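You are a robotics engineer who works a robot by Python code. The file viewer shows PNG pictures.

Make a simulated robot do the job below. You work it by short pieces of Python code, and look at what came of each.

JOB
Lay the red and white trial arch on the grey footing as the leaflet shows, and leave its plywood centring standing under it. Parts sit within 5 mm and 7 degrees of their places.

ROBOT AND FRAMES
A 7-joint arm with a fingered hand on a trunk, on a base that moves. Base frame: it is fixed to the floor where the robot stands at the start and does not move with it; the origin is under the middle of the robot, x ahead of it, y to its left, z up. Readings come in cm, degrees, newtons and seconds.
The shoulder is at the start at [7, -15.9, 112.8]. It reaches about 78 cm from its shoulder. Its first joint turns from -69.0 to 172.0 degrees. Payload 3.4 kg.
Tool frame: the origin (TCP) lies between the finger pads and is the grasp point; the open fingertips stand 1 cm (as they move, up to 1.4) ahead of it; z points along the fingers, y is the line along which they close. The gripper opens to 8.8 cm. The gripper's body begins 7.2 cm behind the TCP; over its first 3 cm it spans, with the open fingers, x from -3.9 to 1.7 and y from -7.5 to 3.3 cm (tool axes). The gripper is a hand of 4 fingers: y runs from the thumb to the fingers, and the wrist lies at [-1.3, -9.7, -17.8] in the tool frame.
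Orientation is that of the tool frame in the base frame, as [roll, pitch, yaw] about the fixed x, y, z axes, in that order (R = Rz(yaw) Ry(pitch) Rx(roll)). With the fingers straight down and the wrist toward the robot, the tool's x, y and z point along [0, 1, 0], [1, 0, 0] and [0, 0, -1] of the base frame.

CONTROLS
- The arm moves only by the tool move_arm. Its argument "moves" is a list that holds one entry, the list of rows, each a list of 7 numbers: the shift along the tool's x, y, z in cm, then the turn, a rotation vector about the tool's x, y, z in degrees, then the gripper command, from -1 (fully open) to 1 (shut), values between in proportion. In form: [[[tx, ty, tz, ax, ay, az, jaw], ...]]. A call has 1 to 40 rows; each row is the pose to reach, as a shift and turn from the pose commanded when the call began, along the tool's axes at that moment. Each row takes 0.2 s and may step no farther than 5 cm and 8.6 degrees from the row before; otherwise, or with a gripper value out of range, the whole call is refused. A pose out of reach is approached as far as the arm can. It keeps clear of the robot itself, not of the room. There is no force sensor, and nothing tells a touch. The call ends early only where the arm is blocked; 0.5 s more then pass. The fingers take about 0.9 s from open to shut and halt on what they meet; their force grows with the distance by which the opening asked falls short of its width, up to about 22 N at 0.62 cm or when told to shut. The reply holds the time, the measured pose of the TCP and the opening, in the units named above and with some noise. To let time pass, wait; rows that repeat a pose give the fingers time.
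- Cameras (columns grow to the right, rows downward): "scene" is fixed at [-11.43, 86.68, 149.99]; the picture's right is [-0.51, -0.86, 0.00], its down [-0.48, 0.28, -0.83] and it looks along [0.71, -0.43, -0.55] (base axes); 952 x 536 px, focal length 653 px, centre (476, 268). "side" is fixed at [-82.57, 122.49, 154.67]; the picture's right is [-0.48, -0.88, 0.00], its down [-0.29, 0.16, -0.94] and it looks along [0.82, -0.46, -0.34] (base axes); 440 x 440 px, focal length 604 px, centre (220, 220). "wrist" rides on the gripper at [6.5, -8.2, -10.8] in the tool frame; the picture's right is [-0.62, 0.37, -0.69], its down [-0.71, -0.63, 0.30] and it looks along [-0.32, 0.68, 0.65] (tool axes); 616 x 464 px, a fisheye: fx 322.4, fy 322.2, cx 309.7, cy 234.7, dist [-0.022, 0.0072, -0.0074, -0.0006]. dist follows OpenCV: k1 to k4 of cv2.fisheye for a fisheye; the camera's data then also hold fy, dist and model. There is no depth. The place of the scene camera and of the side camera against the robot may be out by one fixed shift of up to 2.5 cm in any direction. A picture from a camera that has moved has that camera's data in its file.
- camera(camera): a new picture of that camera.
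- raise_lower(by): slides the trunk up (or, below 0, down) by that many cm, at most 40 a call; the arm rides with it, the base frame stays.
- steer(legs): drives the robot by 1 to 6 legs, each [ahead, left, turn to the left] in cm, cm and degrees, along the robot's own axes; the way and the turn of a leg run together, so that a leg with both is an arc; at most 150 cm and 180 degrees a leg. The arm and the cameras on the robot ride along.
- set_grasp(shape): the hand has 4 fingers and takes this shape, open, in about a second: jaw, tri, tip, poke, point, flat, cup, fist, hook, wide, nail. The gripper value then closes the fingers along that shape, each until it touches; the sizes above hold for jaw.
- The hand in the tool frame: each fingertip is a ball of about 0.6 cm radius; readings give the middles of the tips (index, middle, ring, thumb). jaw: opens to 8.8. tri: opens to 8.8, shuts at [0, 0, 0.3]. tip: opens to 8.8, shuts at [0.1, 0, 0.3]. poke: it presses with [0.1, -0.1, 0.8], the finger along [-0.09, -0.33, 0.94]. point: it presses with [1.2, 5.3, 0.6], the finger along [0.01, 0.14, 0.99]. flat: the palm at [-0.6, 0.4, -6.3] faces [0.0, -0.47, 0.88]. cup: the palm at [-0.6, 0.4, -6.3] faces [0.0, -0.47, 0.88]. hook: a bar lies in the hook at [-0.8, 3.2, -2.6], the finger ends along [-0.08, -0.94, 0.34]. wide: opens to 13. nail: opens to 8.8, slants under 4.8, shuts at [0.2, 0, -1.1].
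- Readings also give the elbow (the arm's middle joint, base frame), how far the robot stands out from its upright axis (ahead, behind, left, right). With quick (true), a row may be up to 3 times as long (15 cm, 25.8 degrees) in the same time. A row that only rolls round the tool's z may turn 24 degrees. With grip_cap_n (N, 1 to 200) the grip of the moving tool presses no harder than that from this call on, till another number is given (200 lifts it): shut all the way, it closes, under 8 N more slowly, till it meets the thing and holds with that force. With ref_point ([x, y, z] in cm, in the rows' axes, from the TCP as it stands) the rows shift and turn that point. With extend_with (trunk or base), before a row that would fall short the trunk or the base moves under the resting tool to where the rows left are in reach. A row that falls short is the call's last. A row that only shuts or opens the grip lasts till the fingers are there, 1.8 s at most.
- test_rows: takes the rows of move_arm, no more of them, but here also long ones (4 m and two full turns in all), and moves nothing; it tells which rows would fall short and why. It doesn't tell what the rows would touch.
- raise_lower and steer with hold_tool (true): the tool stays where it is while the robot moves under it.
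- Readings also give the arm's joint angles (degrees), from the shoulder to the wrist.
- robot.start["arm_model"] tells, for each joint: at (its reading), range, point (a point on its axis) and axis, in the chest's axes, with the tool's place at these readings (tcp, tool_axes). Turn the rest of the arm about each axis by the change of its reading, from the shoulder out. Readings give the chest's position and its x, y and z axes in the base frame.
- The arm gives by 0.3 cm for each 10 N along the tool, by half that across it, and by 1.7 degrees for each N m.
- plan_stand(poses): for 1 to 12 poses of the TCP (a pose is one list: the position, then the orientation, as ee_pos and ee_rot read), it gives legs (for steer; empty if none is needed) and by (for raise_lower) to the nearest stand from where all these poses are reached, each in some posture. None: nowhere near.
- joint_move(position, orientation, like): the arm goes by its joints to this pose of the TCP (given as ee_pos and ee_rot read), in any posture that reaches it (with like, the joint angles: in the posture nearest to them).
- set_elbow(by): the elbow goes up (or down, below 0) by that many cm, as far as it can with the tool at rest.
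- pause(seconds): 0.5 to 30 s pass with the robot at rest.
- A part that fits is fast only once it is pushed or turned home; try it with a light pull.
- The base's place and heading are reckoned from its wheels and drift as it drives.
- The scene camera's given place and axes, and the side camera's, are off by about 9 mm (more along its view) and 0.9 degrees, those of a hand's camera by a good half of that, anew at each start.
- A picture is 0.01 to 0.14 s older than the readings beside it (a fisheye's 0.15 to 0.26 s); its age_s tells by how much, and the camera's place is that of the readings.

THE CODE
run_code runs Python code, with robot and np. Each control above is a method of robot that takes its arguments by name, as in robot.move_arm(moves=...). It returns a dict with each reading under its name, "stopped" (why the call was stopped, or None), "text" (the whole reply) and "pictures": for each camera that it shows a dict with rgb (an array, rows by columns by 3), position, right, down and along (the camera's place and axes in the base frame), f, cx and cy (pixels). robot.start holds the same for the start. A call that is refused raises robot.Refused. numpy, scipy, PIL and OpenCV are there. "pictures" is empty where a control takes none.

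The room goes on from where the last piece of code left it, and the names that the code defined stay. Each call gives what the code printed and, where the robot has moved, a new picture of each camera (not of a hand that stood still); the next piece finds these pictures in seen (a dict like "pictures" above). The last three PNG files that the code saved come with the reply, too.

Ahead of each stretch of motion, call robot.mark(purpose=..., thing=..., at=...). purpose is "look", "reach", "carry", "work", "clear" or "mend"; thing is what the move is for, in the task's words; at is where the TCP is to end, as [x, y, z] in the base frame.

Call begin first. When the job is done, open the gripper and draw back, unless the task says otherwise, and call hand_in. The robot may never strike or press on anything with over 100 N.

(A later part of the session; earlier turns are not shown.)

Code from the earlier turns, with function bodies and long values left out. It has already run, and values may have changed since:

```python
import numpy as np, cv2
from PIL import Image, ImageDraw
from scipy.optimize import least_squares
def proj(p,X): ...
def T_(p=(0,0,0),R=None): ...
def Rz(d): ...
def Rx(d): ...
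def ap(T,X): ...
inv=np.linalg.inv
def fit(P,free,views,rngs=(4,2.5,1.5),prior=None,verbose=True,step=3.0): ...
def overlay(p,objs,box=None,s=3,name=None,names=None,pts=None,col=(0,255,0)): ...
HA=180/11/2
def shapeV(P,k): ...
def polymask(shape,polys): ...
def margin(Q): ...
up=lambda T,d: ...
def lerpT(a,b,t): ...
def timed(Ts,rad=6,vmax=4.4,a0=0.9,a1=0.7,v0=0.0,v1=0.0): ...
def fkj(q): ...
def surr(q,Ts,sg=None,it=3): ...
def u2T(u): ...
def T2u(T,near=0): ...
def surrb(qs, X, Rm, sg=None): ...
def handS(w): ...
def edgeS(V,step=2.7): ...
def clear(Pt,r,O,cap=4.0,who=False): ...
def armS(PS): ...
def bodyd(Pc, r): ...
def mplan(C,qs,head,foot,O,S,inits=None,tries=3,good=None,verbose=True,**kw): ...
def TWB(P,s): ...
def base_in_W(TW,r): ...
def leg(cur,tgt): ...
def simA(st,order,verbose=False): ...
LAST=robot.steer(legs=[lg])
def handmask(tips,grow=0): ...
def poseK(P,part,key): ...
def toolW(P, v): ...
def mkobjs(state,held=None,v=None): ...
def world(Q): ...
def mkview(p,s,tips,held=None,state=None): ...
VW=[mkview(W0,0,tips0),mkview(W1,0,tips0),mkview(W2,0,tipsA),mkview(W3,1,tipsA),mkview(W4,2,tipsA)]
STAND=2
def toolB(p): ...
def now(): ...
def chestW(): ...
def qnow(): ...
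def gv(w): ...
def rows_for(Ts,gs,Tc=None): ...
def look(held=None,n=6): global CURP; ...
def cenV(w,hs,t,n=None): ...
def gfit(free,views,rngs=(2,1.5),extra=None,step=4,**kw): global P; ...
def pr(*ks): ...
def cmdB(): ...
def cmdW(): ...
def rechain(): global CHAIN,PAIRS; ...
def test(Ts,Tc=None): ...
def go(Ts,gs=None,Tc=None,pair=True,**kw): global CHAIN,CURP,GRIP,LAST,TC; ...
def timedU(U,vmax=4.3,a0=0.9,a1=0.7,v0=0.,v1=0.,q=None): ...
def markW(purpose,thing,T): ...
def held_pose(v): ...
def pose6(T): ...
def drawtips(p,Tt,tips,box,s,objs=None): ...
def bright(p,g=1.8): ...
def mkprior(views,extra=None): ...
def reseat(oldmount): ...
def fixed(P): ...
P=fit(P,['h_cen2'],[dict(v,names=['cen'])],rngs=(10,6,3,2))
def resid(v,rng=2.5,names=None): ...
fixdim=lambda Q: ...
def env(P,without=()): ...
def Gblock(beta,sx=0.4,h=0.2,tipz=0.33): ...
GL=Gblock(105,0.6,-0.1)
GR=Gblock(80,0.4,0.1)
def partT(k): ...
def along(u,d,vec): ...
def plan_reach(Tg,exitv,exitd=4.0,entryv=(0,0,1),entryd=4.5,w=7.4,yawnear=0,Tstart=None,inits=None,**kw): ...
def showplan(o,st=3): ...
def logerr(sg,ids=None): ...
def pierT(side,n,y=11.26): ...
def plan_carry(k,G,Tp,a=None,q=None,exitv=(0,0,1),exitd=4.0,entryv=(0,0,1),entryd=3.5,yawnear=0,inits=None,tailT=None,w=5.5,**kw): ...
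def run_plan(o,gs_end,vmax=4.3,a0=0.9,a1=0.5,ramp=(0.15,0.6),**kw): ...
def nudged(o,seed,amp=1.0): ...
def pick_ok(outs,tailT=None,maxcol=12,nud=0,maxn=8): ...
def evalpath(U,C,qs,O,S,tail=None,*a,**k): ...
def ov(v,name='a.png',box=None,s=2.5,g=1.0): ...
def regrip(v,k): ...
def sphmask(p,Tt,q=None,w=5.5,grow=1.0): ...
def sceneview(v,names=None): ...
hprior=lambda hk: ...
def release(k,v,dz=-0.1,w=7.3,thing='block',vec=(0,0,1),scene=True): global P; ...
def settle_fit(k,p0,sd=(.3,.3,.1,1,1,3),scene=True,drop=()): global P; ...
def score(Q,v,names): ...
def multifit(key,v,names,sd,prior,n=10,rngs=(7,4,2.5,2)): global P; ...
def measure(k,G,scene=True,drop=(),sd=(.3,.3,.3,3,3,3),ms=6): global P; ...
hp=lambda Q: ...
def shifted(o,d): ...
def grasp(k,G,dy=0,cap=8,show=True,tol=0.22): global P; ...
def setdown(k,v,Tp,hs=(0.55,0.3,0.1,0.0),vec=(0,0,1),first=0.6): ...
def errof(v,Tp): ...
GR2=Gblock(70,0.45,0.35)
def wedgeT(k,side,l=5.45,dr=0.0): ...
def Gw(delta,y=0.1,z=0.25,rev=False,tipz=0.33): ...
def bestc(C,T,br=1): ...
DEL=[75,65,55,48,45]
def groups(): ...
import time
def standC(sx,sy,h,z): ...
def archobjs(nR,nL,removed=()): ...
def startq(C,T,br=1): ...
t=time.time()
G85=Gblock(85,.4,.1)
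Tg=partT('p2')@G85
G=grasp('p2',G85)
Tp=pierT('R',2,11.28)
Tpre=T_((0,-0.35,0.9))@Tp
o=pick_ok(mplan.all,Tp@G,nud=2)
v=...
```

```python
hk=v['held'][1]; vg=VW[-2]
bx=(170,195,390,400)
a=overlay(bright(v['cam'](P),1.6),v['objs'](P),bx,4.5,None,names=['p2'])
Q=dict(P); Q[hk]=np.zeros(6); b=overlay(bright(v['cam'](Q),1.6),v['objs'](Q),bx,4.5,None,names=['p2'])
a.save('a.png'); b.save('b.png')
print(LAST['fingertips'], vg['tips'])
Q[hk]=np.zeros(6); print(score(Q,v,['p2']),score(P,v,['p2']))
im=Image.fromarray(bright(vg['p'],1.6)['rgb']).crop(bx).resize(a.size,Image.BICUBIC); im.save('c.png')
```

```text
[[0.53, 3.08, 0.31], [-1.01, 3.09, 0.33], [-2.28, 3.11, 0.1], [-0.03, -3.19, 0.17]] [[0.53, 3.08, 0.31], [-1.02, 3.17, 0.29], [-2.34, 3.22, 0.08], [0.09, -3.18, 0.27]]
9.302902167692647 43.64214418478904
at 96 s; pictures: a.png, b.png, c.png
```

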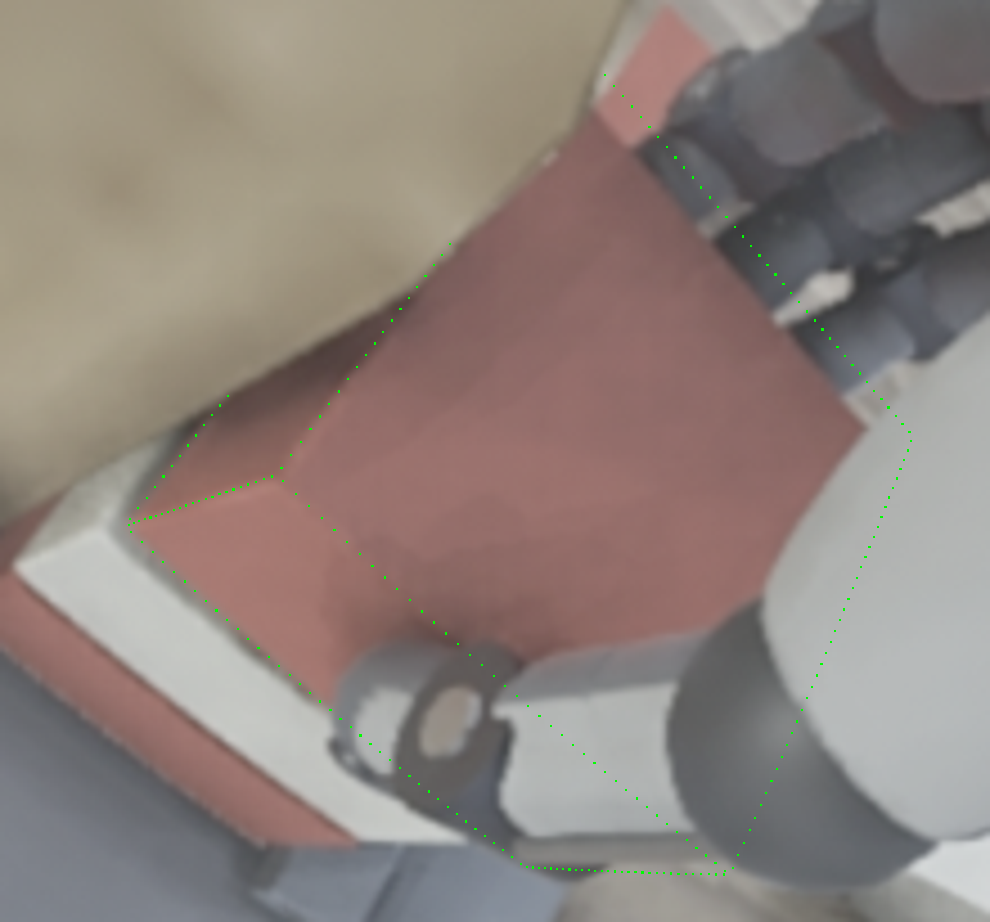

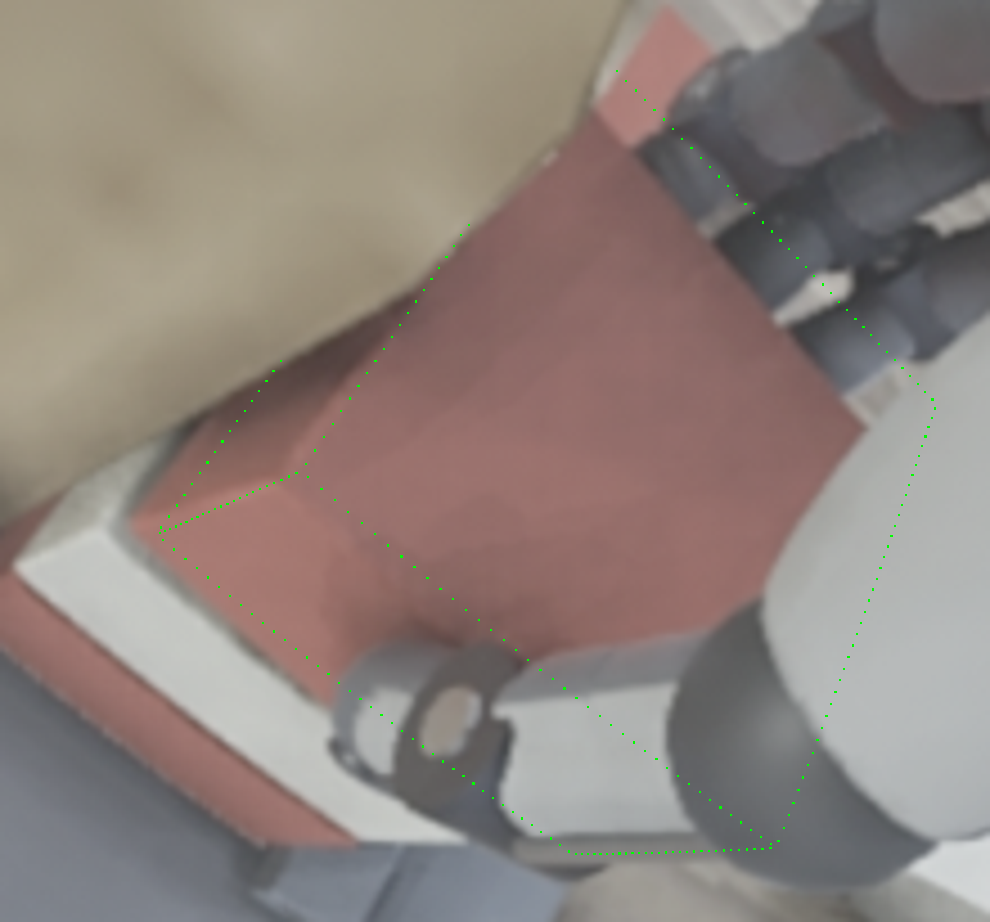

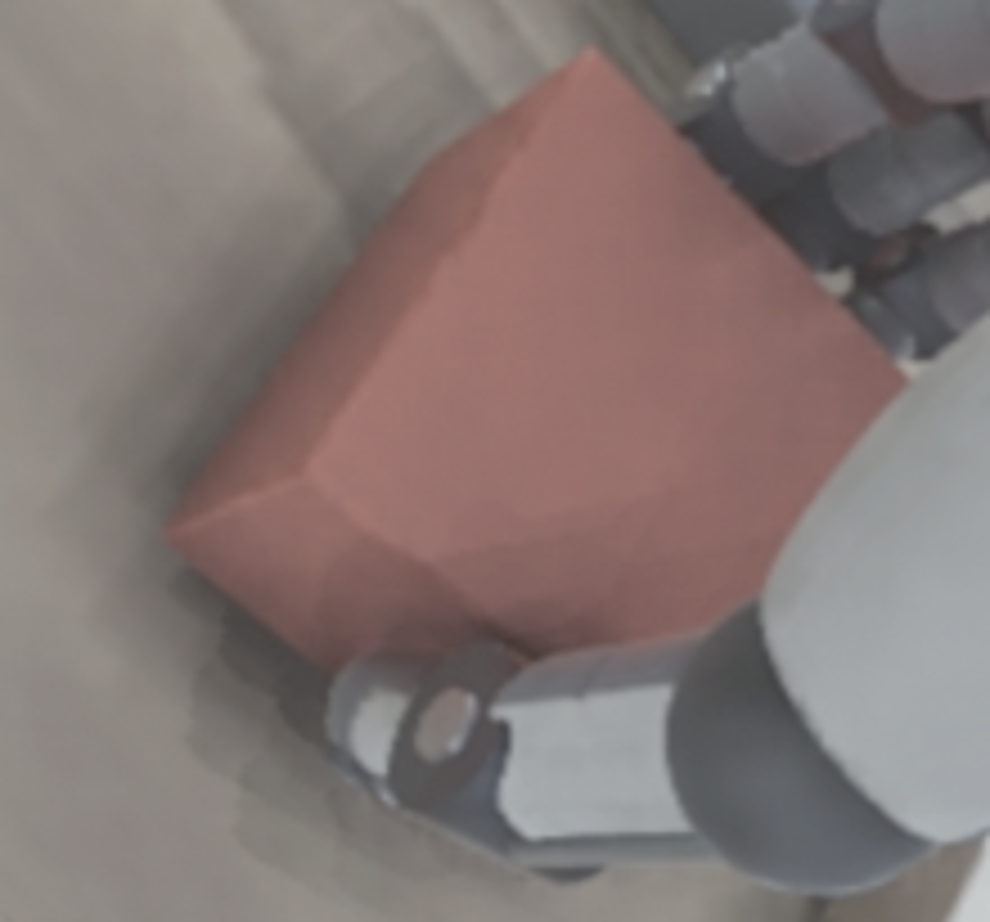

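```python
def manual(v,k,key,pts,edges,bx,s,sd=(.3,.3,.4,5,5,3)):
    global P
    V0=shapeV(P,k); sd=np.array(sd,float)
    def f(x):
        Q=dict(P); Q[key]=x; V=v['objs'](Q)[k]; p=v['cam'](Q); r=[]
        for i,u in pts: r+=list(proj(p,V[i])-(np.array(u)/s+bx[:2]))
        for (i,j),us in edges:
            C=proj(p,V[i]+np.linspace(-.2,1.2,141)[:,None]*(V[j]-V[i]))
            for u in us:
                u=np.array(u)/s+bx[:2]; m=min(np.linalg.norm(C-u,axis=1).argmin(),139); t=C[m+1]-C[m]; t/=np.linalg.norm(t); r.append((u-C[m])@[-t[1],t[0]])
        return np.r_[r,(x-(P[key] if key.endswith('@') else 0))*0.7/sd]
    sol=least_squares(f,P[key]); P[key]=sol.x; print(np.round(sol.fun,1))
print(shapeV(P,'p2'))
manual(v,'p2',hk,[(2,(280,478)),(1,(128,523))],[((6,7),[(600,112),(720,248),(866,428)]),((1,0),[(200,590),(320,700)]),((2,6),[(345,390),(400,310)]),((1,5),[(165,470),(195,430)])],np.array(bx),4.5)
print(P[hk],pose6(held_pose(v)))
m0=v['mask'].copy(); v['mask']=m0&~(polymask((464,616),[[(280,200),(305,215),(365,287),(330,320),(270,300)]]))
x0=P[hk].copy(); gfit([hk],[v],rngs=(2,1.5),step=2,extra=lambda Q:(Q[hk]-x0)*0.5/np.array([.2,.2,.2,2,2,2])); print(P[hk],pose6(held_pose(v)),fit.sd[hk])
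overlay(bright(v['cam'](P),1.6),v['objs'](P),bx,4.5,'a.png',names=['p2','q2','p4','cen'])
print(T2u(regrip(v,'p2')))
```

```text
[[-2.75 -2.75 -1.5 ]
 [-2.75  2.75 -1.5 ]
 [-2.75  2.75  1.5 ]
 [-2.75 -2.75  1.5 ]
 [ 2.75 -2.75 -1.5 ]
 [ 2.75  2.75 -1.5 ]
 [ 2.75  2.75  1.5 ]
 [ 2.75 -2.75  1.5 ]]
[ 0.1 -0.  -0.5 -0.   0.5 -0.5  0.3 -0.3  0.3  0.3 -0.2 -0.2 -0.3 -0.2  0.1  1.4 -0.6 -0.1  0.3]
[-0.06  0.06  0.82 -4.63 -0.42  1.36] [  0.16 -11.58   7.57   4.46   0.23  -1.31]
fit [(1077, 0.22)]
[ 0.    0.04  0.75 -3.52 -0.72  1.92] [  0.09 -11.57   7.65   3.36   0.53  -1.87] [0.01 0.01 0.02 0.2  0.35 0.25]
[ 0.26  0.54  1.08 88.35  2.53  0.25]
at 96 s; pictures: a.png
```

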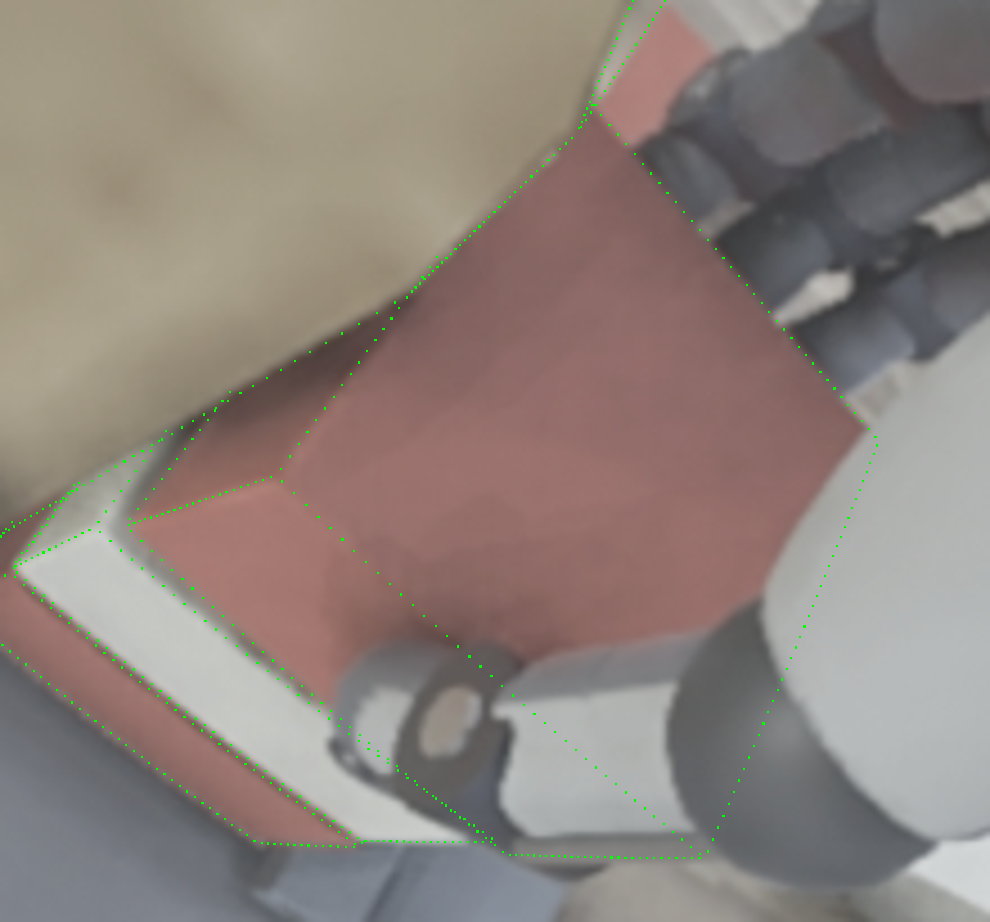

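```python
Tp=pierT('R',2,11.29)
G=setdown('p2',v,up(Tp,0.03),hs=(0.18,0.08,0.0),first=0.55)
_hm=handmask
def handmask(tips,grow=0): return _hm(tips,grow)
v=measure('p2',G,scene=False,drop=['sqL','sqR'],sd=(.08,.08,.15,1.5,.8,1.2),ms=3); hk=v['held'][1]
v['mask']=v['mask']&~(polymask((464,616),[[(280,200),(305,215),(365,287),(330,320),(270,300)]]))
gfit([hk],[v],rngs=(4,2.5,1.5),step=2,extra=lambda Q:Q[hk]*0.5/np.array([.15,.15,.2,2,1,1.5])); print(P[hk],errof(v,Tp),LAST['fingertips'])
overlay(bright(v['cam'](P),1.6),v['objs'](P),(150,195,390,400),4.5,'a.png',names=['p2','q2','p4','cen'])
```

```text
t 97.1 rows 4 W [  0.11 -10.65   8.75  88.16   2.67   0.1 ] w 5.02 q [129.8, 59.7, -73.4, 73.3, -88.6, 61.0, 66.0] dq [0 0 0 0 0 0 0] err [ 0.11 -0.15 -0.13] [ 0.15  0.18 -0.14] stopped None
fit [(827, 0.27)]
wrist [ -0.02 -11.35   7.49  -0.05   0.26   0.96] e [ 0.    0.08  0.24  0.03 -0.02  0.03] slip [-0.01  0.05 -0.01  0.27 -0.12 -0.81] [26, 26, 5] [465, 464, 464, 387]
fit [(961, 0.25)]
[-0.03  0.05  0.02  0.38 -0.25 -1.06] (array([ 0.  , -0.06, -0.04]), array([-0.15,  0.38,  1.21])) [[0.53, 3.08, 0.31], [-0.88, 3.19, 0.25], [-2.3, 3.24, 0.04], [-0.11, -3.17, 0.28]]
at 97 s; pictures: scene, wrist, side, a.png
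```

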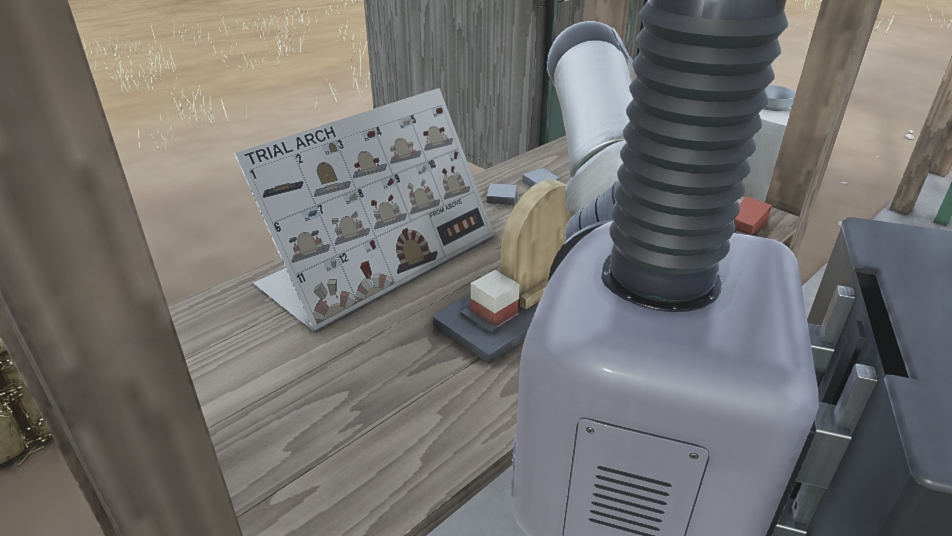

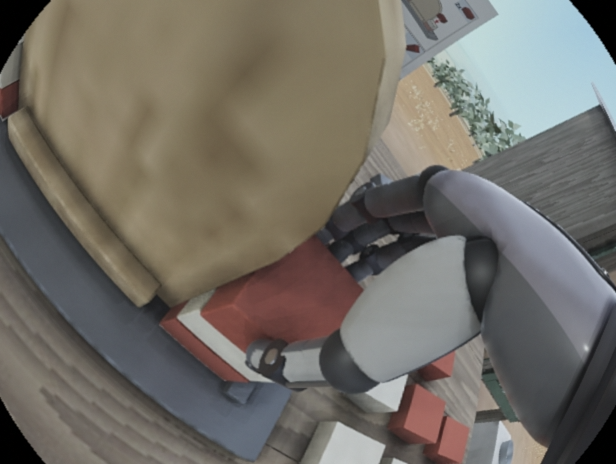

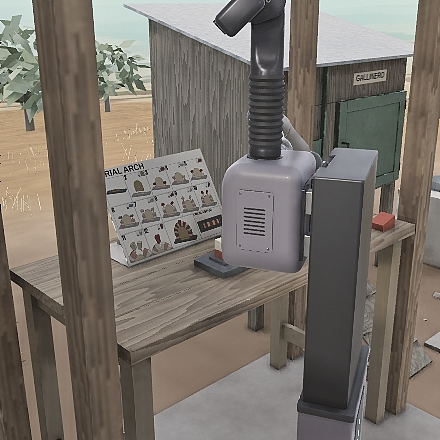

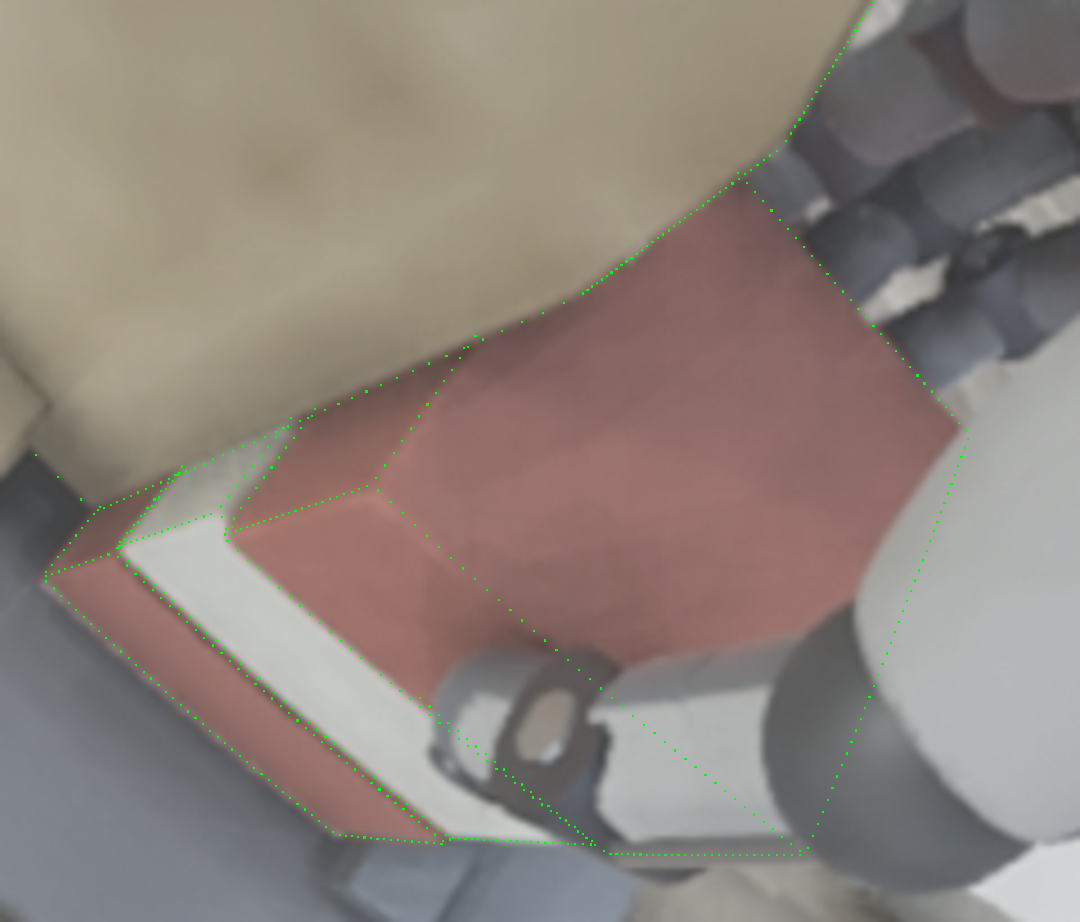

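```python
p0=release('p2',v,dz=0,thing='red pier block')
v=settle_fit('p2',p0,scene=False,drop=['sqL','sqR'],sd=(.15,.15,.03,.2,.2,1.5))
overlay(bright(v['cam'](P),1.6),v['objs'](P),(150,195,390,400),4.5,'a.png',names=['p2','q2','p4','cen'])
print(LAST['text'])
```

```text
t 98.2 rows 1 W [  0.08 -10.69   8.75  88.1    2.68   0.06] w 7.22 q [129.8, 59.8, -73.5, 73.2, -88.7, 61.2, 66.1] dq [0 0 0 0 0 0 0] err [ 0.09 -0.15 -0.19] [0.06 0.01 0.01] stopped None
fit [(924, 0.25)]
placed p2 [ -0.02 -11.36   7.46  -0.19   0.19   0.97] sd [0.02 0.01 0.02 0.17 0.17 0.3 ] e [ 0.    0.09  0.27  0.07 -0.03 -0.  ]
tool [  0.22 -10.81   8.55  88.05   2.74   0.08]
clock: 98.2
ee_pos: [66.48, 19.2, 92.56]
ee_rot: [180.0, -1.9, 107.1]
gripper_width: 7.22
shape: jaw
fingertips: [[0.59, 4.08, 0.26], [-0.81, 4.08, 0.23], [-2.28, 4.2, 0.06], [0.08, -4.32, 0.26]]
joint angles: [129.8, 59.8, -73.5, 73.2, -88.7, 61.2, 66.1]
elbow: [48.42, 36.99, 127.19]
joints allow a turn about the tool's z of: [160.0, -40.0]
trunk travel left (down, up): [-82.5, 1.5]
robot x, y, heading: [8.03, 56.52, 42.3]
stands out: [25.6, 25.9, 25.1, 72.2]
chest position: [8.42, 56.41, 120.21]
chest axes: [[0.7423, 0.6701, 0.0002], [-0.6701, 0.7423, 0.0022], [0.0013, -0.0018, 1.0]]
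at 98 s; pictures: scene, wrist, side, a.png
```

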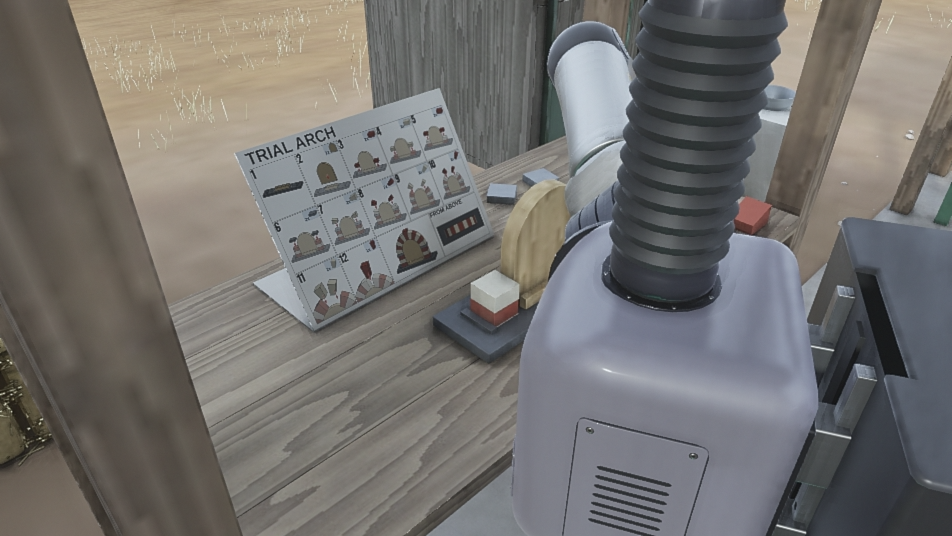

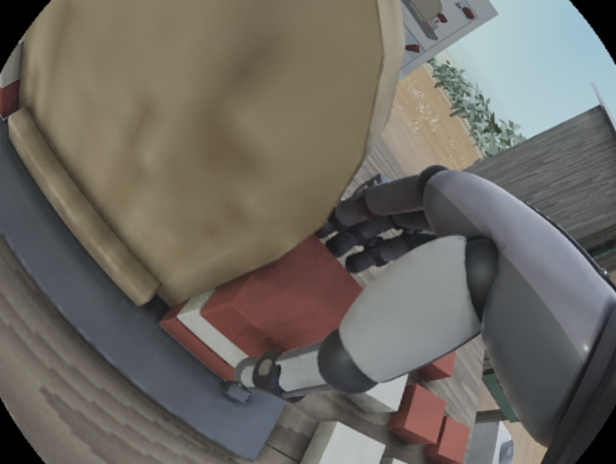

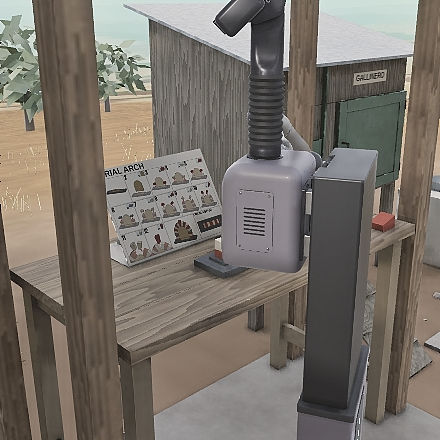

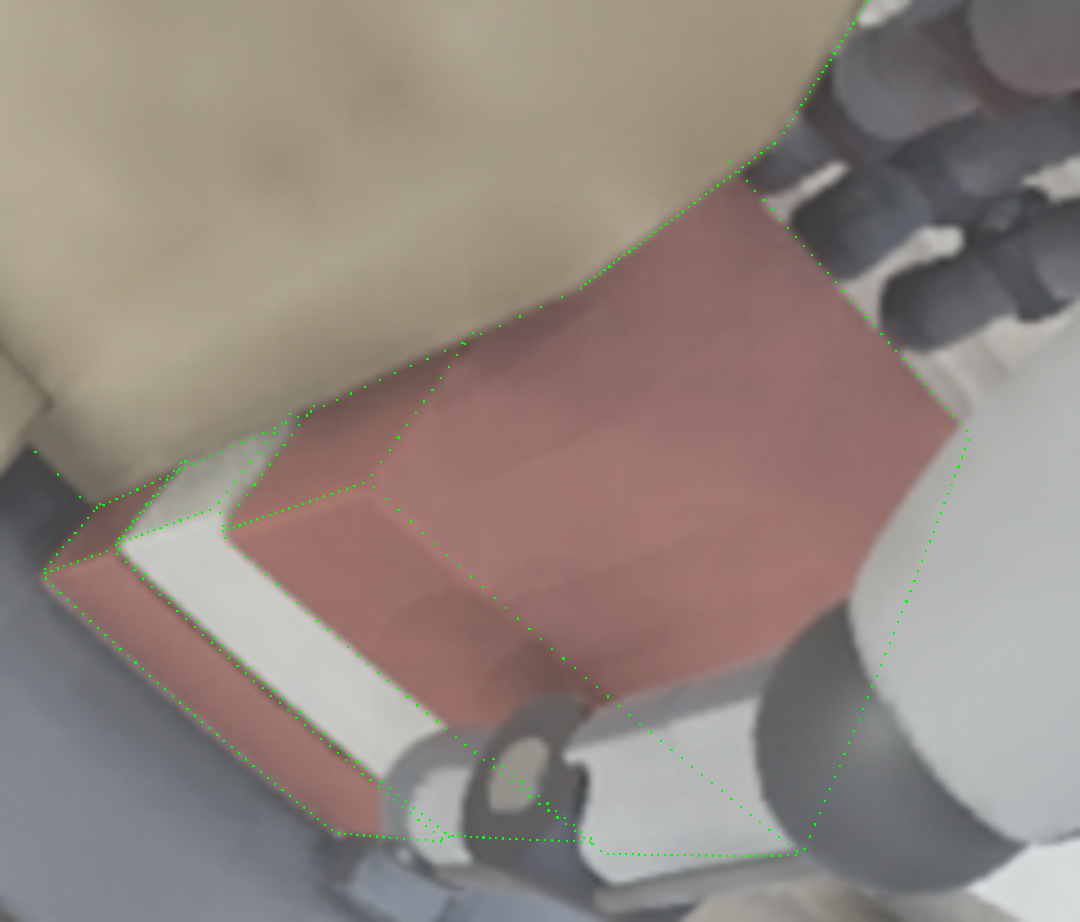

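```python
P['p2@']=np.array([-0.02,-11.35,7.5,0,0,0.97])
def mid(a,b,ts,dz=0,dx=0,dl=0):
    return [np.array(a)+(np.array(b)-a)*t+np.array([dx,0,0,0,0,dl])+[0,0,max(0,dz-(a[2]+(b[2]-a[2])*t)),0,0,0] for t in ts]
def sim_carry(C,q,part,G,Tfrom,Tto,O,yaw0,yaw1,entryv,zs=(26,),tries=3,nv=3,**kw):
    a=T2u(Tfrom@G,yaw0); b=T2u(T_(np.array(entryv)*0.6)@Tto@G,yaw1); S=np.vstack([handS(5.5),edgeS(ap(inv(G),shapeV(P,part)))])
    head=[a,along(a,1.8,(0,0,1)),along(a,4,(0,0,1))]; foot=[along(b,3.5,entryv),along(b,1.4,entryv),b]; ts=np.arange(1,nv+1)/(nv+1)
    inits=[mid(head[-1],foot[0],ts,dz=z,dx=dx,dl=dl) for z in zs for dx,dl in ((0,0),(6,15),(-3,-15))]
    return mplan(C,q,head,foot,O,S,inits=inits,tries=tries,gens=24,want=2.2,skip=(0,3),tail=np.array([T2u(Tto@G,yaw1)]),**kw)
def sim_reach(C,q,Tfrom,Tto,O,yaw0,yaw1,exitv,zs=(26,),tries=3,nv=3,**kw):
    a=T2u(Tfrom,yaw0); b=T2u(Tto,yaw1); ev=-Tto[:3,2]*0.4+np.array([0,0,.6])
    head=[a,along(a,1.8,exitv),along(a,4,exitv)]; foot=[along(b,5.5,ev),along(b,2.7,ev),b]; ts=np.arange(1,nv+1)/(nv+1)
    inits=[mid(head[-1],foot[0],ts,dz=z,dx=dx,dl=dl) for z in zs for dx,dl in ((0,0),(6,15),(-3,-15))]
    return mplan(C,q,head,foot,O,handS(7.5),inits=inits,tries=tries,gens=24,want=2.2,skip=(2,4.5),**kw)
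def entry(k,side):
    T=wedgeT(k,side); n=T[:3,:3]@Rx(HA)@np.array([0,0,1.]); r=-T[:3,1]; e=n*0.9+r*0.55; return e/np.linalg.norm(e)
print([np.round(entry(k,'R'),2) for k in range(5)])
t=time.time(); C=standC(-36,-18,30,120.3)
for k,part in ((0,'w3'),(4,'w5')):
    G=Gw(DEL[k]); q=startq(C,partT(part)@G); O=archobjs(k+1,k,[part]); print('Lrv',k,np.int32(q))
    o=sim_carry(C,q,part,G,partT(part),wedgeT(k,'L'),O,0,-180,entry(k,'L')); showplan(o,4); print(time.time()-t)
    O=archobjs(k+1,k+1,[part]); T1=wedgeT(k,'L')@G
    o=sim_reach(C,o['qtail'],T1,partT('r2')@Gw(60),O,-180,0,-T1[:3,2]); showplan(o,4); print(time.time()-t)
```

```text
[array([ 0.  , -0.49,  0.87]), array([ 0.  , -0.22,  0.98]), array([0.  , 0.06, 1.  ]), array([0.  , 0.34, 0.94]), array([0.  , 0.59, 0.81])]
Lrv 0 [118  30 -36 124 -35  53  28]
cost 231 L 143 {'col': 0.1, 'arm': 0.0, 'body': 0.0, 'err': 0.0, 'lim': 10.1, 'end': 26.9, 'jv': 13.7, 'bend': 17.0, 'lean': 0.0} margin 7 arm 6.0 body 13.6 qend [ 94   9  54  36 146 102  52]
[ -3.  -26.8   0.2  83.2  -0.    0. ] 0.0 [118  30 -36 124 -35  53  28]
[ -0.3 -26.1   5.8  74.9 -10.    4.5] 1.9 [131  29 -41 128 -36  52  37]
[  3.5 -25.    8.5  63.4 -23.8  10.7] 4.0 [135  32 -38 128 -25  58  40]
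[  7.  -23.1  11.2  53.2 -38.9  15.2] 4.0 [136  33 -29 128  -6  64  39]
[  9.6 -19.   14.4  47.7 -55.9  14.4] 2.6 [137  26 -14 127  24  64  35]
[ 10.9 -13.4  17.4  47.5 -72.1   8.7] 4.0 [138  19   0 119  61  62  24]
[ 11.1  -7.4  20.1  50.7 -86.6   0.5] 4.0 [136  16  12 104  90  68  11]
[  10.5   -1.5   22.2   55.9 -101.3   -7.4] 3.9 [131  13  22  86 109  79   7]
[   8.4    3.8   23.4   63.4 -116.3  -13.8] 2.7 [126   9  29  71 123  88  10]
[   4.5    7.9   23.1   73.7 -130.6  -17.7] 2.7 [124   8  35  66 134  91  19]
[   0.2   11.    21.7   83.9 -145.7  -17.9] 2.7 [122   9  39  67 144  89  30]
[  -1.3   12.7   19.3   86.9 -163.6  -11.2] 2.9 [113   9  45  58 148  92  44]
[  -0.    12.6   16.    83.3 -179.6   -0.3] 2.0 [ 96   4  52  29 149 107  52]
[   0.    11.2   13.5   83.2 -180.     0. ] 0.4 [ 95   8  53  35 147 103  52]
16.45711374282837
cost 174 L 135 {'col': 0.2, 'arm': 0.0, 'body': 0.0, 'err': 0.0, 'lim': 7.0, 'end': 0.1, 'jv': 15.1, 'bend': 10.8, 'lean': 0.0} margin 10 arm 6.0 body 17.5 qend [124  57 -38  85 -85  43  68]
[   0.    10.9   13.    83.2 -180.     0. ] 0.7 [ 94   9  55  36 145 102  52]
[  -1.4    7.9   19.5   81.1 -172.1   -5.5] 2.8 [109  19  54  61 141 100  56]
[  -2.7    2.6   22.6   77.3 -159.2  -11.8] 3.5 [122  27  49  83 135  97  54]
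[  -1.4   -2.5   22.7   71.2 -144.2  -11.1] 2.8 [128  30  43  92 126  98  43]
[   1.1   -7.1   21.5   64.8 -129.8   -7. ] 2.1 [131  30  34  98 117  97  31]
[   3.8  -11.3   19.6   58.4 -115.8   -1.7] 2.2 [133  30  26 104 103  92  23]
[   6.2  -15.6   17.3   52.8 -101.6    3.6] 3.9 [134  33  17 112  85  86  21]
[  7.9 -20.3  14.6  48.7 -87.1   8.7] 2.4 [135  36   4 120  61  79  24]
[  8.4 -25.1  11.2  47.2 -72.3  13. ] 3.5 [133  40 -11 124  32  73  31]
[  8.1 -29.3   8.5  49.3 -55.8  13.7] 4.0 [134  45 -27 121   2  65  37]
[  7.5 -32.3   7.   53.9 -38.8  11.1] 2.9 [137  47 -40 115 -25  55  45]
[  6.9 -34.4   6.3  59.9 -22.1   6.5] 3.0 [138  49 -47 105 -54  47  57]
[  6.2 -36.4   5.3  66.1  -5.4   1.7] 1.8 [134  50 -49  94 -80  46  70]
[  6.  -36.4   0.1  68.2   0.3  -0. ] 0.0 [124  57 -38  85 -85  43  68]
31.335249185562134
Lrv 4 [121  63 -46  91 -87  66  68]
cost 223 L 133 {'col': 0.3, 'arm': 0.0, 'body': 0.0, 'err': 0.0, 'lim': 10.2, 'end': 33.3, 'jv': 13.1, 'bend': 13.0, 'lean': 0.0} margin 8 arm 6.0 body 7.0 qend [129  -4 -26  80  50 -96 164]
[ -3.  -36.5   0.1  53.2  -0.    0. ] -0.5 [121  63 -46  91 -87  66  68]
[ -2.  -35.5   4.8  58.9 -11.7  -1.2] 2.0 [130  48 -56 109 -70  62  66]
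[ -0.5 -34.1   6.4  67.  -28.3  -3. ] 2.4 [133  35 -53 121 -48  48  64]
[  1.  -32.8   7.8  75.1 -44.9  -4.7] 3.1 [132  21 -47 124 -27  31  69]
[  2.1 -31.2   9.7  82.9 -61.5  -6.6] 4.0 [132  10 -42 121 -16   6  77]
[  2.6 -29.3  12.2  90.2 -77.9  -8.5] 4.0 [133   5 -40 113  -9 -19  84]
[  2.4 -27.1  15.6  96.9 -94.1 -10.6] 4.0 [135   3 -39 104  -3 -42  89]
[   1.3  -24.4   19.7  102.6 -109.7  -12.8] 4.0 [138   3 -40  98   1 -62  95]
[   0.3  -20.7   23.7  108.2 -124.9  -14.4] 4.0 [141   1 -40  94   8 -78 103]
[  -0.5  -15.5   26.9  113.6 -139.4  -14.9] 4.0 [143   0 -38  91  16 -90 114]
[  -1.1   -8.9   29.3  118.7 -152.8  -14.2] 3.1 [145  -2 -34  89  27 -97 129]
[  -1.3   -2.1   30.3  122.6 -166.4  -11.6] 2.1 [146  -3 -27  88  37 -98 148]
[  -0.3    0.4   26.3  119.9 -178.1   -2.4] 0.7 [137  -2 -26  83  44 -98 162]
[   0.     2.4   22.3  118.6 -180.     0. ] 0.3 [130  -4 -25  80  49 -96 164]
48.618969202041626
cost 159 L 126 {'col': 0.0, 'arm': 0.0, 'body': 0.0, 'err': 0.0, 'lim': 7.7, 'end': 0.0, 'jv': 11.8, 'bend': 7.0, 'lean': 0.0} margin 8 arm 6.0 body 8.9 qend [117  53 -38  85 -80  49  69]
[   0.     2.7   21.8  118.6 -180.     0. ] 0.3 [129  -5 -26  80  50 -96 163]
[  -0.8   -2.3   27.3  119.  -172.1   -4.9] 1.8 [ 139   -4  -29   85   40 -100  154]
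[  -0.6   -7.4   26.8  116.7 -157.5   -7.8] 2.5 [141   0 -29  85  25 -98 141]
[   0.3  -12.4   24.7  113.1 -142.8   -8.3] 2.5 [139   3 -29  85  13 -93 129]
[   1.4  -17.2   22.1  109.2 -128.4   -8.1] 3.3 [137   4 -31  86   3 -84 117]
[   2.5  -21.4   19.6  105.1 -113.4   -7.5] 4.0 [136   5 -32  90  -4 -72 108]
[  3.5 -25.1  17.3 100.7 -98.   -6.7] 4.0 [136   6 -33  96 -12 -56 100]
[  4.4 -28.2  15.2  96.1 -82.   -5.5] 4.0 [136   6 -36 103 -20 -37  94]
[  5.2 -30.7  13.3  91.3 -65.8  -4.1] 4.0 [135   8 -39 110 -28 -16  89]
[  5.9 -32.8  11.5  86.3 -49.4  -2.7] 4.0 [132  11 -45 114 -36   6  83]
[  6.3 -34.7   9.6  80.9 -33.   -1.5] 4.0 [130  20 -49 112 -45  26  75]
[  6.3 -36.1   7.6  74.9 -16.6  -0.6] 3.7 [130  34 -51 105 -61  40  70]
[  6.  -37.    4.8  68.6  -0.7  -0. ] 1.4 [125  46 -49  91 -80  52  73]
[  6.  -36.4   0.1  68.2   0.3  -0. ] 0.0 [117  53 -38  85 -80  49  69]
64.05410814285278
at 98 s; pictures: none, as the robot has not moved
```

```python
t=time.time()
def Gimp(beta=90,h=0.15): return Gblock(beta,0.4,h)
def needs():
    g={}
    g['p1']=[[partT('p1')@T_(R=Rz(dy))@Gblock(b,.4,.1)] for dy,b in ((0,85),(0,75),(90,90))]
    g['L2']=[[pierT('L',2)@Gblock(b,.4,.1)] for b in (90,100)]
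    g['g1']=[[partT('g1')@T_(R=Rz(dy))@Gimp(b)] for dy,b in ((0,90),(0,96),(-90,84))]
    g['g2']=[[partT('g2')@T_(R=Rz(dy))@Gimp(b)] for dy,b in ((0,88),(0,84))]
    g['iL']=[[T_((0,11.5,9.9))@Gimp(90)]]; g['iR']=[[T_((0,-11.5,9.9))@Gimp(86)]]
    for k in range(5): g['R%d'%k]=[[wedgeT(k,'R')@Gw(d)] for d in (DEL[k],DEL[k]-12,DEL[k]+12) if d>=44]
    for k in (0,2,4): g['L%d'%k]=[[wedgeT(k,'L')@Gw(DEL[k],rev=True)]]
    g['rw3']=[[partT('w3')@Gw(75,rev=True)]]; g['rw6']=[[partT('w6')@Gw(50,rev=True)]]; g['rw4']=[[partT('w4')@Gw(50,rev=True)]]
    g['rr2']=[[partT('r2')@Gw(d,rev=True)] for d in (65,75)]; g['rr4']=[[partT('r4')@Gw(50,rev=True)]]
    g['w1']=[[partT('w1')@Gw(55)]]; g['r1']=[[partT('r1')@Gw(60)]]; g['r3']=[[partT('r3')@Gw(50)]]; g['w5']=[[partT('w5')@Gw(70)]]
    g['key']=[[partT('key')@Gw(50,y=-1.2,rev=True),T_(R=Rz(180))@wedgeT(5,'R',7.2)@Gw(50,y=-1.2,rev=True)]]
    return g
ND=needs(); res=[]
for sx in (-31,-33,-35,-37):
  for sy in (-21,-25,-29):
    for z in (108,114,120):
        C=standC(sx,sy,25,z); m={k:max(min(bestc(C,T) for T in opt) for opt in v_) for k,v_ in ND.items()}
        res.append(((sx,sy,25,z),m))
print(time.time()-t); ks=list(ND); print(' '*20+' '.join('%4s'%k for k in ks))
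for s,m in res: print('%-20s'%str(s)+' '.join('%4d'%m[k] for k in ks))
```

```text
1.0925405025482178
                      p1   L2   g1   g2   iL   iR   R0   R1   R2   R3   R4   L0   L4  rw3  rw6  rw4  rr2  rr4   w1   r1   r3   w5  key
(-31, -21, 25, 108)   38   33   32   38   38    3    7   12   18   21   20   35   15   19   25   25   21   14   41   46   37   14    6
(-31, -21, 25, 114)   45   29   27   34   36    2    5    8   14   23   25   34   11   30   31   30   24   17   48   54   45   18    2
(-31, -21, 25, 120)   43   28   18   27   37    5    6    8   13   21   27   33    9   39   35   37   28   20   56   50   44   25    1
(-31, -25, 25, 108)   41   34   33   41   32    6   11   17   23   21   20   29   21   25   27   22   22   16   38   43   38    7    9
(-31, -25, 25, 114)   48   37   28   37   32    6    9   14   20   25   24   29   16   34   33   27   25   20   45   49   45   12    5
(-31, -25, 25, 120)   45   36   19   30   32    8   10   13   19   29   30   29   14   38   37   34   29   24   53   55   52   20    4
(-31, -29, 25, 108)   39   36   32   43   27   11   17   23   25   23   21   24   27   31   27   19   23   19   35   40   40    2   13
(-31, -29, 25, 114)   44   37   28   39   28   10   15   20   27   30   27   25   22   35   32   24   27   22   43   46   45    8   10
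(-31, -29, 25, 120)   47   37   19   32   28   13   16   20   26   31   27   25   21   40   38   32   30   26   50   55   51   16    9
(-33, -21, 25, 108)   36   34   23   31   38    7   10   15   20   20   20   35   19   21   24   27   19   11   41   48   41   17   10
(-33, -21, 25, 114)   45   32   16   26   38    6    9   12   18   23   25   35   14   34   30   33   22   15   50   52   46   21    6
(-33, -21, 25, 120)   46   31  -99   17   38    9   10   12   16   25   30   34   12   38   34   38   25   17   54   46   40   28    5
(-33, -25, 25, 108)   38   36   24   34   33   10   15   20   23   24   22   30   24   27   26   26   20   14   38   43   42   11   13
(-33, -25, 25, 114)   47   40   18   30   33   10   13   17   24   27   28   30   19   33   31   31   23   19   47   52   45   16    9
(-33, -25, 25, 120)   48   39    2   21   33   12   14   17   22   31   31   30   18   37   34   38   27   21   57   51   49   23    8
(-33, -29, 25, 108)   42   36   24   36   28   15   20   26   28   25   24   24   30   28   26   24   21   16   38   40   41    6   17
(-33, -29, 25, 114)   46   37   18   31   29   14   18   23   29   30   27   26   26   33   33   29   25   20   48   49   47   11   13
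(-33, -29, 25, 120)   52   38    1   23   29   17   19   23   29   33   27   26   24   37   37   36   28   25   55   55   54   19   12
(-35, -21, 25, 108)   41   35    9   22   39   11   14   19   22   21   21   35   23   25   23   28   16    9   43   49   40   20   14
(-35, -21, 25, 114)   45   36  -99   16   39   10   13   16   21   25   26   35   18   30   29   32   19   12   50   47   44   24   10
(-35, -21, 25, 120)   51   34  -99  -99   38   13   14   16   20   28   30   36   16   34   32   37   16   11   49   41   36   31    9
(-35, -25, 25, 108)   43   38   11   26   35   14   19   24   26   24   23   31   27   27   25   30   18   13   42   46   40   14   17
(-35, -25, 25, 114)   47   42  -99   20   34   14   17   21   27   30   28   31   23   32   29   35   21   15   48   52   48   19   13
(-35, -25, 25, 120)   54   42  -99    7   34   16   18   21   26   33   33   32   21   37   34   37   22   18   52   46   45   26   12
(-35, -29, 25, 108)   47   37   11   28   28   18   24   27   30   26   25   25   33   28   27   24   19   15   43   42   42   10   21
(-35, -29, 25, 114)   51   37  -99   23   29   18   22   27   32   30   27   26   29   33   31   27   22   19   53   50   49   14   17
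(-35, -29, 25, 120)   57   38  -99   11   29   20   23   27   33   36   28   26   27   36   37   36   25   21   54   50   52   22   16
(-37, -21, 25, 108)   46   36  -99    9   41   15   19   23   25   25   22   37   26   25   22   25   12    5   45   46   43   23   15
(-37, -21, 25, 114)   50   39  -99  -99   40   15   17   20   25   29   27   36   22   30   26   31   15    7   51   42   40   28   15
(-37, -21, 25, 120)   56   38  -99  -99   40   17   18   20   24   32   33   37   20   34   29   36  -99  -99   44   35   32   35   14
(-37, -25, 25, 108)   48   37  -99   15   35   18   23   28   27   25   24   32   31   26   24   26   14   11   42   47   44   18   18
(-37, -25, 25, 114)   52   43  -99    5   35   18   21   25   30   32   29   31   27   29   28   32   17   12   50   47   48   22   17
(-37, -25, 25, 120)   57   43  -99  -99   35   20   22   25   30   36   34   32   25   33   31   37   10   14   48   41   41   29   17
(-37, -29, 25, 108)   52   37  -99   18   29   22   28   31   31   27   25   26   37   25   25   24   15   14   46   44   45   13   20
(-37, -29, 25, 114)   56   38  -99   10   30   22   26   31   33   33   28   26   33   30   31   36   19   17   53   51   49   18   21
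(-37, -29, 25, 120)   54   39  -99  -99   30   24   27   30   37   37   28   27   31   35   35   36   15   18   50   45   48   25   20
at 98 s; pictures: none, as the robot has not moved
```

```python
SEQ=[('w2',0,'R',75),('w3',0,'L',70),('r1',1,'R',65),('r2',1,'L',65),('w1',2,'R',55),('w4',2,'L',55),('r3',3,'R',48),('r4',3,'L',48),('w5',4,'R',45),('w6',4,'L',45)]
def brief2(nm,o): print('%-9s cost-L %4.0f L %3.0f'%(nm,o['cost']-o['L'],o['L']),'col %.1f arm %.1f body %.1f margin %d'%(o['terms']['col'],o['da'].min(),o['db'].min(),margin(o['Q']).min()),'maxdq %d'%np.abs(np.diff(o['Q'],axis=0)).max(),np.int32(o['qtail']),'yaw',int(o['curve'][-1][4]))
def simseq(C,seq,q=None,Tprev=None,done=(),tries=3):
    outs=[]; rem=[s[0] for s in done]; nR=sum(s[2]=='R' for s in done); nL=len(done)-nR
    for part,k,side,d in seq:
        G=Gw(d,rev=side=='L',y=0.1 if side=='R' else -0.6,z=0.25 if side=='R' else -0.1); Tg=partT(part)@G; y=0 if side=='R' else -180
        if Tprev is not None:
            o=sim_reach(C,q,Tprev,Tg,archobjs(nR,nL,rem),0,y,-Tprev[:3,2]*0.6+np.array([0,0,.4]),zs=(16 if Tprev[1,3]<-6 else 29,),tries=tries,good=35,verbose=False); brief2('to '+part,o); q=o['qend']; outs.append(o)
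        else: q=startq(C,Tg)
        rem.append(part); o=sim_carry(C,q,part,G,partT(part),wedgeT(k,side),archobjs(nR,nL,rem),y,0,entry(k,side),zs=(18 if side=='R' and k<2 else 29,),tries=tries,good=35,verbose=False); brief2(part+'>'+side+str(k),o); q=o['qtail']; outs.append(o)
        Tprev=wedgeT(k,side)@G; nR+=side=='R'; nL+=side=='L'
    return outs,q,Tprev
t=time.time(); CB=standC(-33.9,-27.7,25,114); print(ap(CB,fkj(qnow())[3][1]))
outs1,qq,Tpv=simseq(CB,SEQ[:6]); print(time.time()-t)
```

```text
[-33.61 -27.96  30.01]
w2>R0     cost-L  232 L  84 col 6.9 arm 6.0 body 3.6 margin 2 maxdq 14 [159   5   7 134  61  21 -36] yaw 0
to w3     cost-L  127 L 120 col 0.7 arm 6.0 body 0.2 margin 3 maxdq 10 [127  54  10  97 146  70  18] yaw -180
w3>L0     cost-L   35 L 123 col 0.0 arm 6.0 body 10.5 margin 14 maxdq 5 [117  -5  53  76  92  77 -82] yaw 0
to r1     cost-L   26 L  77 col 0.0 arm 6.0 body 12.3 margin 17 maxdq 6 [142  61 -14  92  58  -2 -90] yaw 0
r1>R1     cost-L   45 L  48 col 0.2 arm 6.0 body 14.4 margin 13 maxdq 8 [147  38  34 130  76  62 -71] yaw 0
to r2     cost-L   36 L 117 col 0.0 arm 6.0 body 14.5 margin 13 maxdq 5 [107  58  26  59 146  92  -2] yaw -179
r2>L1     cost-L   25 L 125 col 0.0 arm 6.0 body 11.9 margin 18 maxdq 5 [125   3  54  89  90  69 -74] yaw 0
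to w1     cost-L   14 L  60 col 0.0 arm 4.7 body 12.1 margin 26 maxdq 8 [ 117   78   30   96   67   14 -110] yaw 0
w1>R2     cost-L   17 L  45 col 0.0 arm 5.1 body 15.0 margin 20 maxdq 6 [139  37  48 123  81  76 -79] yaw 0
to w4     cost-L   53 L 115 col 0.0 arm 6.0 body 14.3 margin 4 maxdq 8 [152  65 -15 117 145  60   8] yaw -179
w4>L2     cost-L   31 L 120 col 0.0 arm 6.0 body 9.7 margin 10 maxdq 7 [130  11  54  97  88  65 -70] yaw 0
92.62067127227783
at 98 s; pictures: none, as the robot has not moved
```

```python
cur=base_in_W(TWB(P,STAND),LAST); print(cur)
def baseof(sx,sy,h): b=np.array([sx,sy])-(Rz(h)@np.r_[6.95,-15.81,0])[:2]; return np.r_[b,h]
def simdrive(q,H,tgt,z=120.3,n=30):
    C=chestW(); rel=inv(T_((cur[0],cur[1],0),Rz(cur[2])))@C; Cs=[T_((*(cur[:2]+(tgt[:2]-cur[:2])*t),0),Rz(cur[2]+(tgt[2]-cur[2])*t))@rel for t in np.linspace(0,1,n)]
    Cs+=[T_((0,0,d))@Cs[-1] for d in np.linspace(0,z-120.3,4)]
    Ts=[inv(c)@H for c in Cs]; Q,ER,PS=surrb(q,np.array([T[:3,3] for T in Ts])[None],np.array([T[:3,:3] for T in Ts])[None]); Ac,ar=armS(PS[0])
    AW=np.array([ap(c,a) for c,a in zip(Cs,Ac)]); da=clear(AW,ar,env(P),cap=12).min(1); db=bodyd(Ac[:,1:],ar[1:]).min(1)
    return Q[0],da,db,AW[:,1],Ts
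tgt=baseof(-33.9,-27.7,25); print(tgt)
for u in ((2,-16,15,85,0,0),(3,-16,15,80,0,15),(2,-16,16,80,0,28),(4,-16,16,80,-30,15),(0,-17,16,70,0,25)):
    H=u2T(np.array(u,float)); a=cmdW(); Ts=timed([a,up(a,4),H],rad=3); q1=surr(qnow(),[inv(chestW())@T for T in Ts])[0][-1]
    Q,da,db,E,_=simdrive(q1,H,tgt,114); print(u,'arm',da.min().round(1),'body',db.min().round(1),'margin',margin(Q).min().round())
    for i in (0,8,15,20,25,29,33): print('    ',np.int32(Q[i]),np.round(E[i]))
```

```text
[-47.12  39.92  27.93]
[-46.88 -16.31  25.  ]
Traceback (most recent call last):
  File "code91", line 11, in <module>
    H=u2T(np.array(u,float)); a=cmdW(); Ts=timed([a,up(a,4),H],rad=3); q1=surr(qnow(),[inv(chestW())@T for T in Ts])[0][-1]
                                                                                       ~~~~~~~~~~~~~^~
ValueError: matmul: Input operand 1 has a mismatch in its core dimension 0, with gufunc signature (n?,k),(k,m?)->(n?,m?) (size 7 is different from 4)
at 98 s; pictures: none, as the robot has not moved
```

```python
for u in ((2,-16,15,85,0,0),(3,-16,15,80,0,15),(2,-16,16,80,0,28),(4,-16,16,80,-30,15),(0,-17,16,70,0,25)):
    H=u2T(np.array(u,float)); a=cmdW(); Ts=[lerpT(a,up(a,4),t) for t in (.5,1)]+[lerpT(up(a,4),H,t) for t in np.linspace(.1,1,10)]; q1=surr(qnow(),[inv(chestW())@T for T in Ts])[0][-1]
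    Q,da,db,E,_=simdrive(q1,H,tgt,114); print(u,'arm',da.min().round(1),'body',db.min().round(1),'margin',margin(Q).min().round())
    for i in (0,8,15,20,25,29,33): print('    ',np.int32(Q[i]),np.round(E[i]))
```

```text
(2, -16, 15, 85, 0, 0) arm 12.0 body -1.1 margin 5.0
     [129  66 -82  49 -93  70  88] [-15.   8.  41.]
     [133  34 -74  99 -84  60  67] [-11.   4.  51.]
     [136  13 -62 124 -70  51  60] [-12.   0.  55.]
     [137  -2 -48 134 -56  45  61] [-15.  -2.  56.]
     [144 -12 -28 137 -40  31  60] [-19.  -8.  57.]
     [148 -17 -13 133 -24  20  56] [-22. -14.  58.]
     [163  -9  -9 134 -25   6  50] [-26. -20.  56.]
(3, -16, 15, 80, 0, 15) arm 11.3 body 0.7 margin 1.0
     [138  73 -83  47 -83  75  80] [-17.   6.  40.]
     [141  42 -75 100 -75  67  55] [-13.  -0.  50.]
     [143  25 -61 126 -59  60  40] [-13.  -6.  55.]
     [143  13 -45 138 -40  56  33] [-14. -10.  57.]
     [143   0 -25 142 -17  52  32] [-16. -13.  57.]
     [144  -9  -9 139   2  45  27] [-19. -17.  57.]
     [160  -6  -8 142   3  32  21] [-24. -21.  55.]
(2, -16, 16, 80, 0, 28) arm 10.3 body 7.6 margin -5.0
     [145  74 -89  54 -72  81  68] [-18.   6.  40.]
     [147  47 -78 104 -68  77  42] [-15.  -3.  50.]
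     [148  33 -63 131 -54  73  25] [-14. -11.  54.]
     [148  25 -45 143 -35  72  13] [-14. -17.  56.]
     [145  20 -20 148  -9  72   3] [-14. -22.  56.]
     [140  13   0 145  12  72  -1] [-13. -26.  56.]
     [159  12   0 149  17  59  -5] [-20. -28.  55.]
(4, -16, 16, 80, -30, 15) arm 11.4 body 0.0 margin -2.0
     [139  55 -81  77 -67  51  80] [-14.  11.  46.]
     [140  30 -69 115 -46  49  57] [-12.   5.  53.]
     [137   8 -52 135 -22  48  50] [-13.   2.  55.]
     [137  -8 -35 141  -2  42  49] [-16.   1.  56.]
     [143 -20 -15 139  27  31  36] [-21.  -4.  56.]
     [147 -24  -1 131  60  27  11] [-24. -11.  56.]
     [160  -9   4 133  76  34 -17] [-25. -19.  55.]
(0, -17, 16, 70, 0, 25) arm 11.0 body 8.0 margin -10.0
     [143  89 -96  28 -70  89  88] [-22.   3.  35.]
     [147  52 -82  95 -78  84  54] [-15.  -4.  48.]
     [148  36 -69 125 -68  77  37] [-15. -12.  53.]
     [148  28 -54 140 -53  73  26] [-15. -19.  55.]
     [147  23 -31 149 -28  72  14] [-14. -25.  56.]
     [142  18  -8 149  -6  72   8] [-13. -29.  56.]
     [162  13 -11 153  -3  57   9] [-21. -30.  55.]
at 98 s; pictures: none, as the robot has not moved
```

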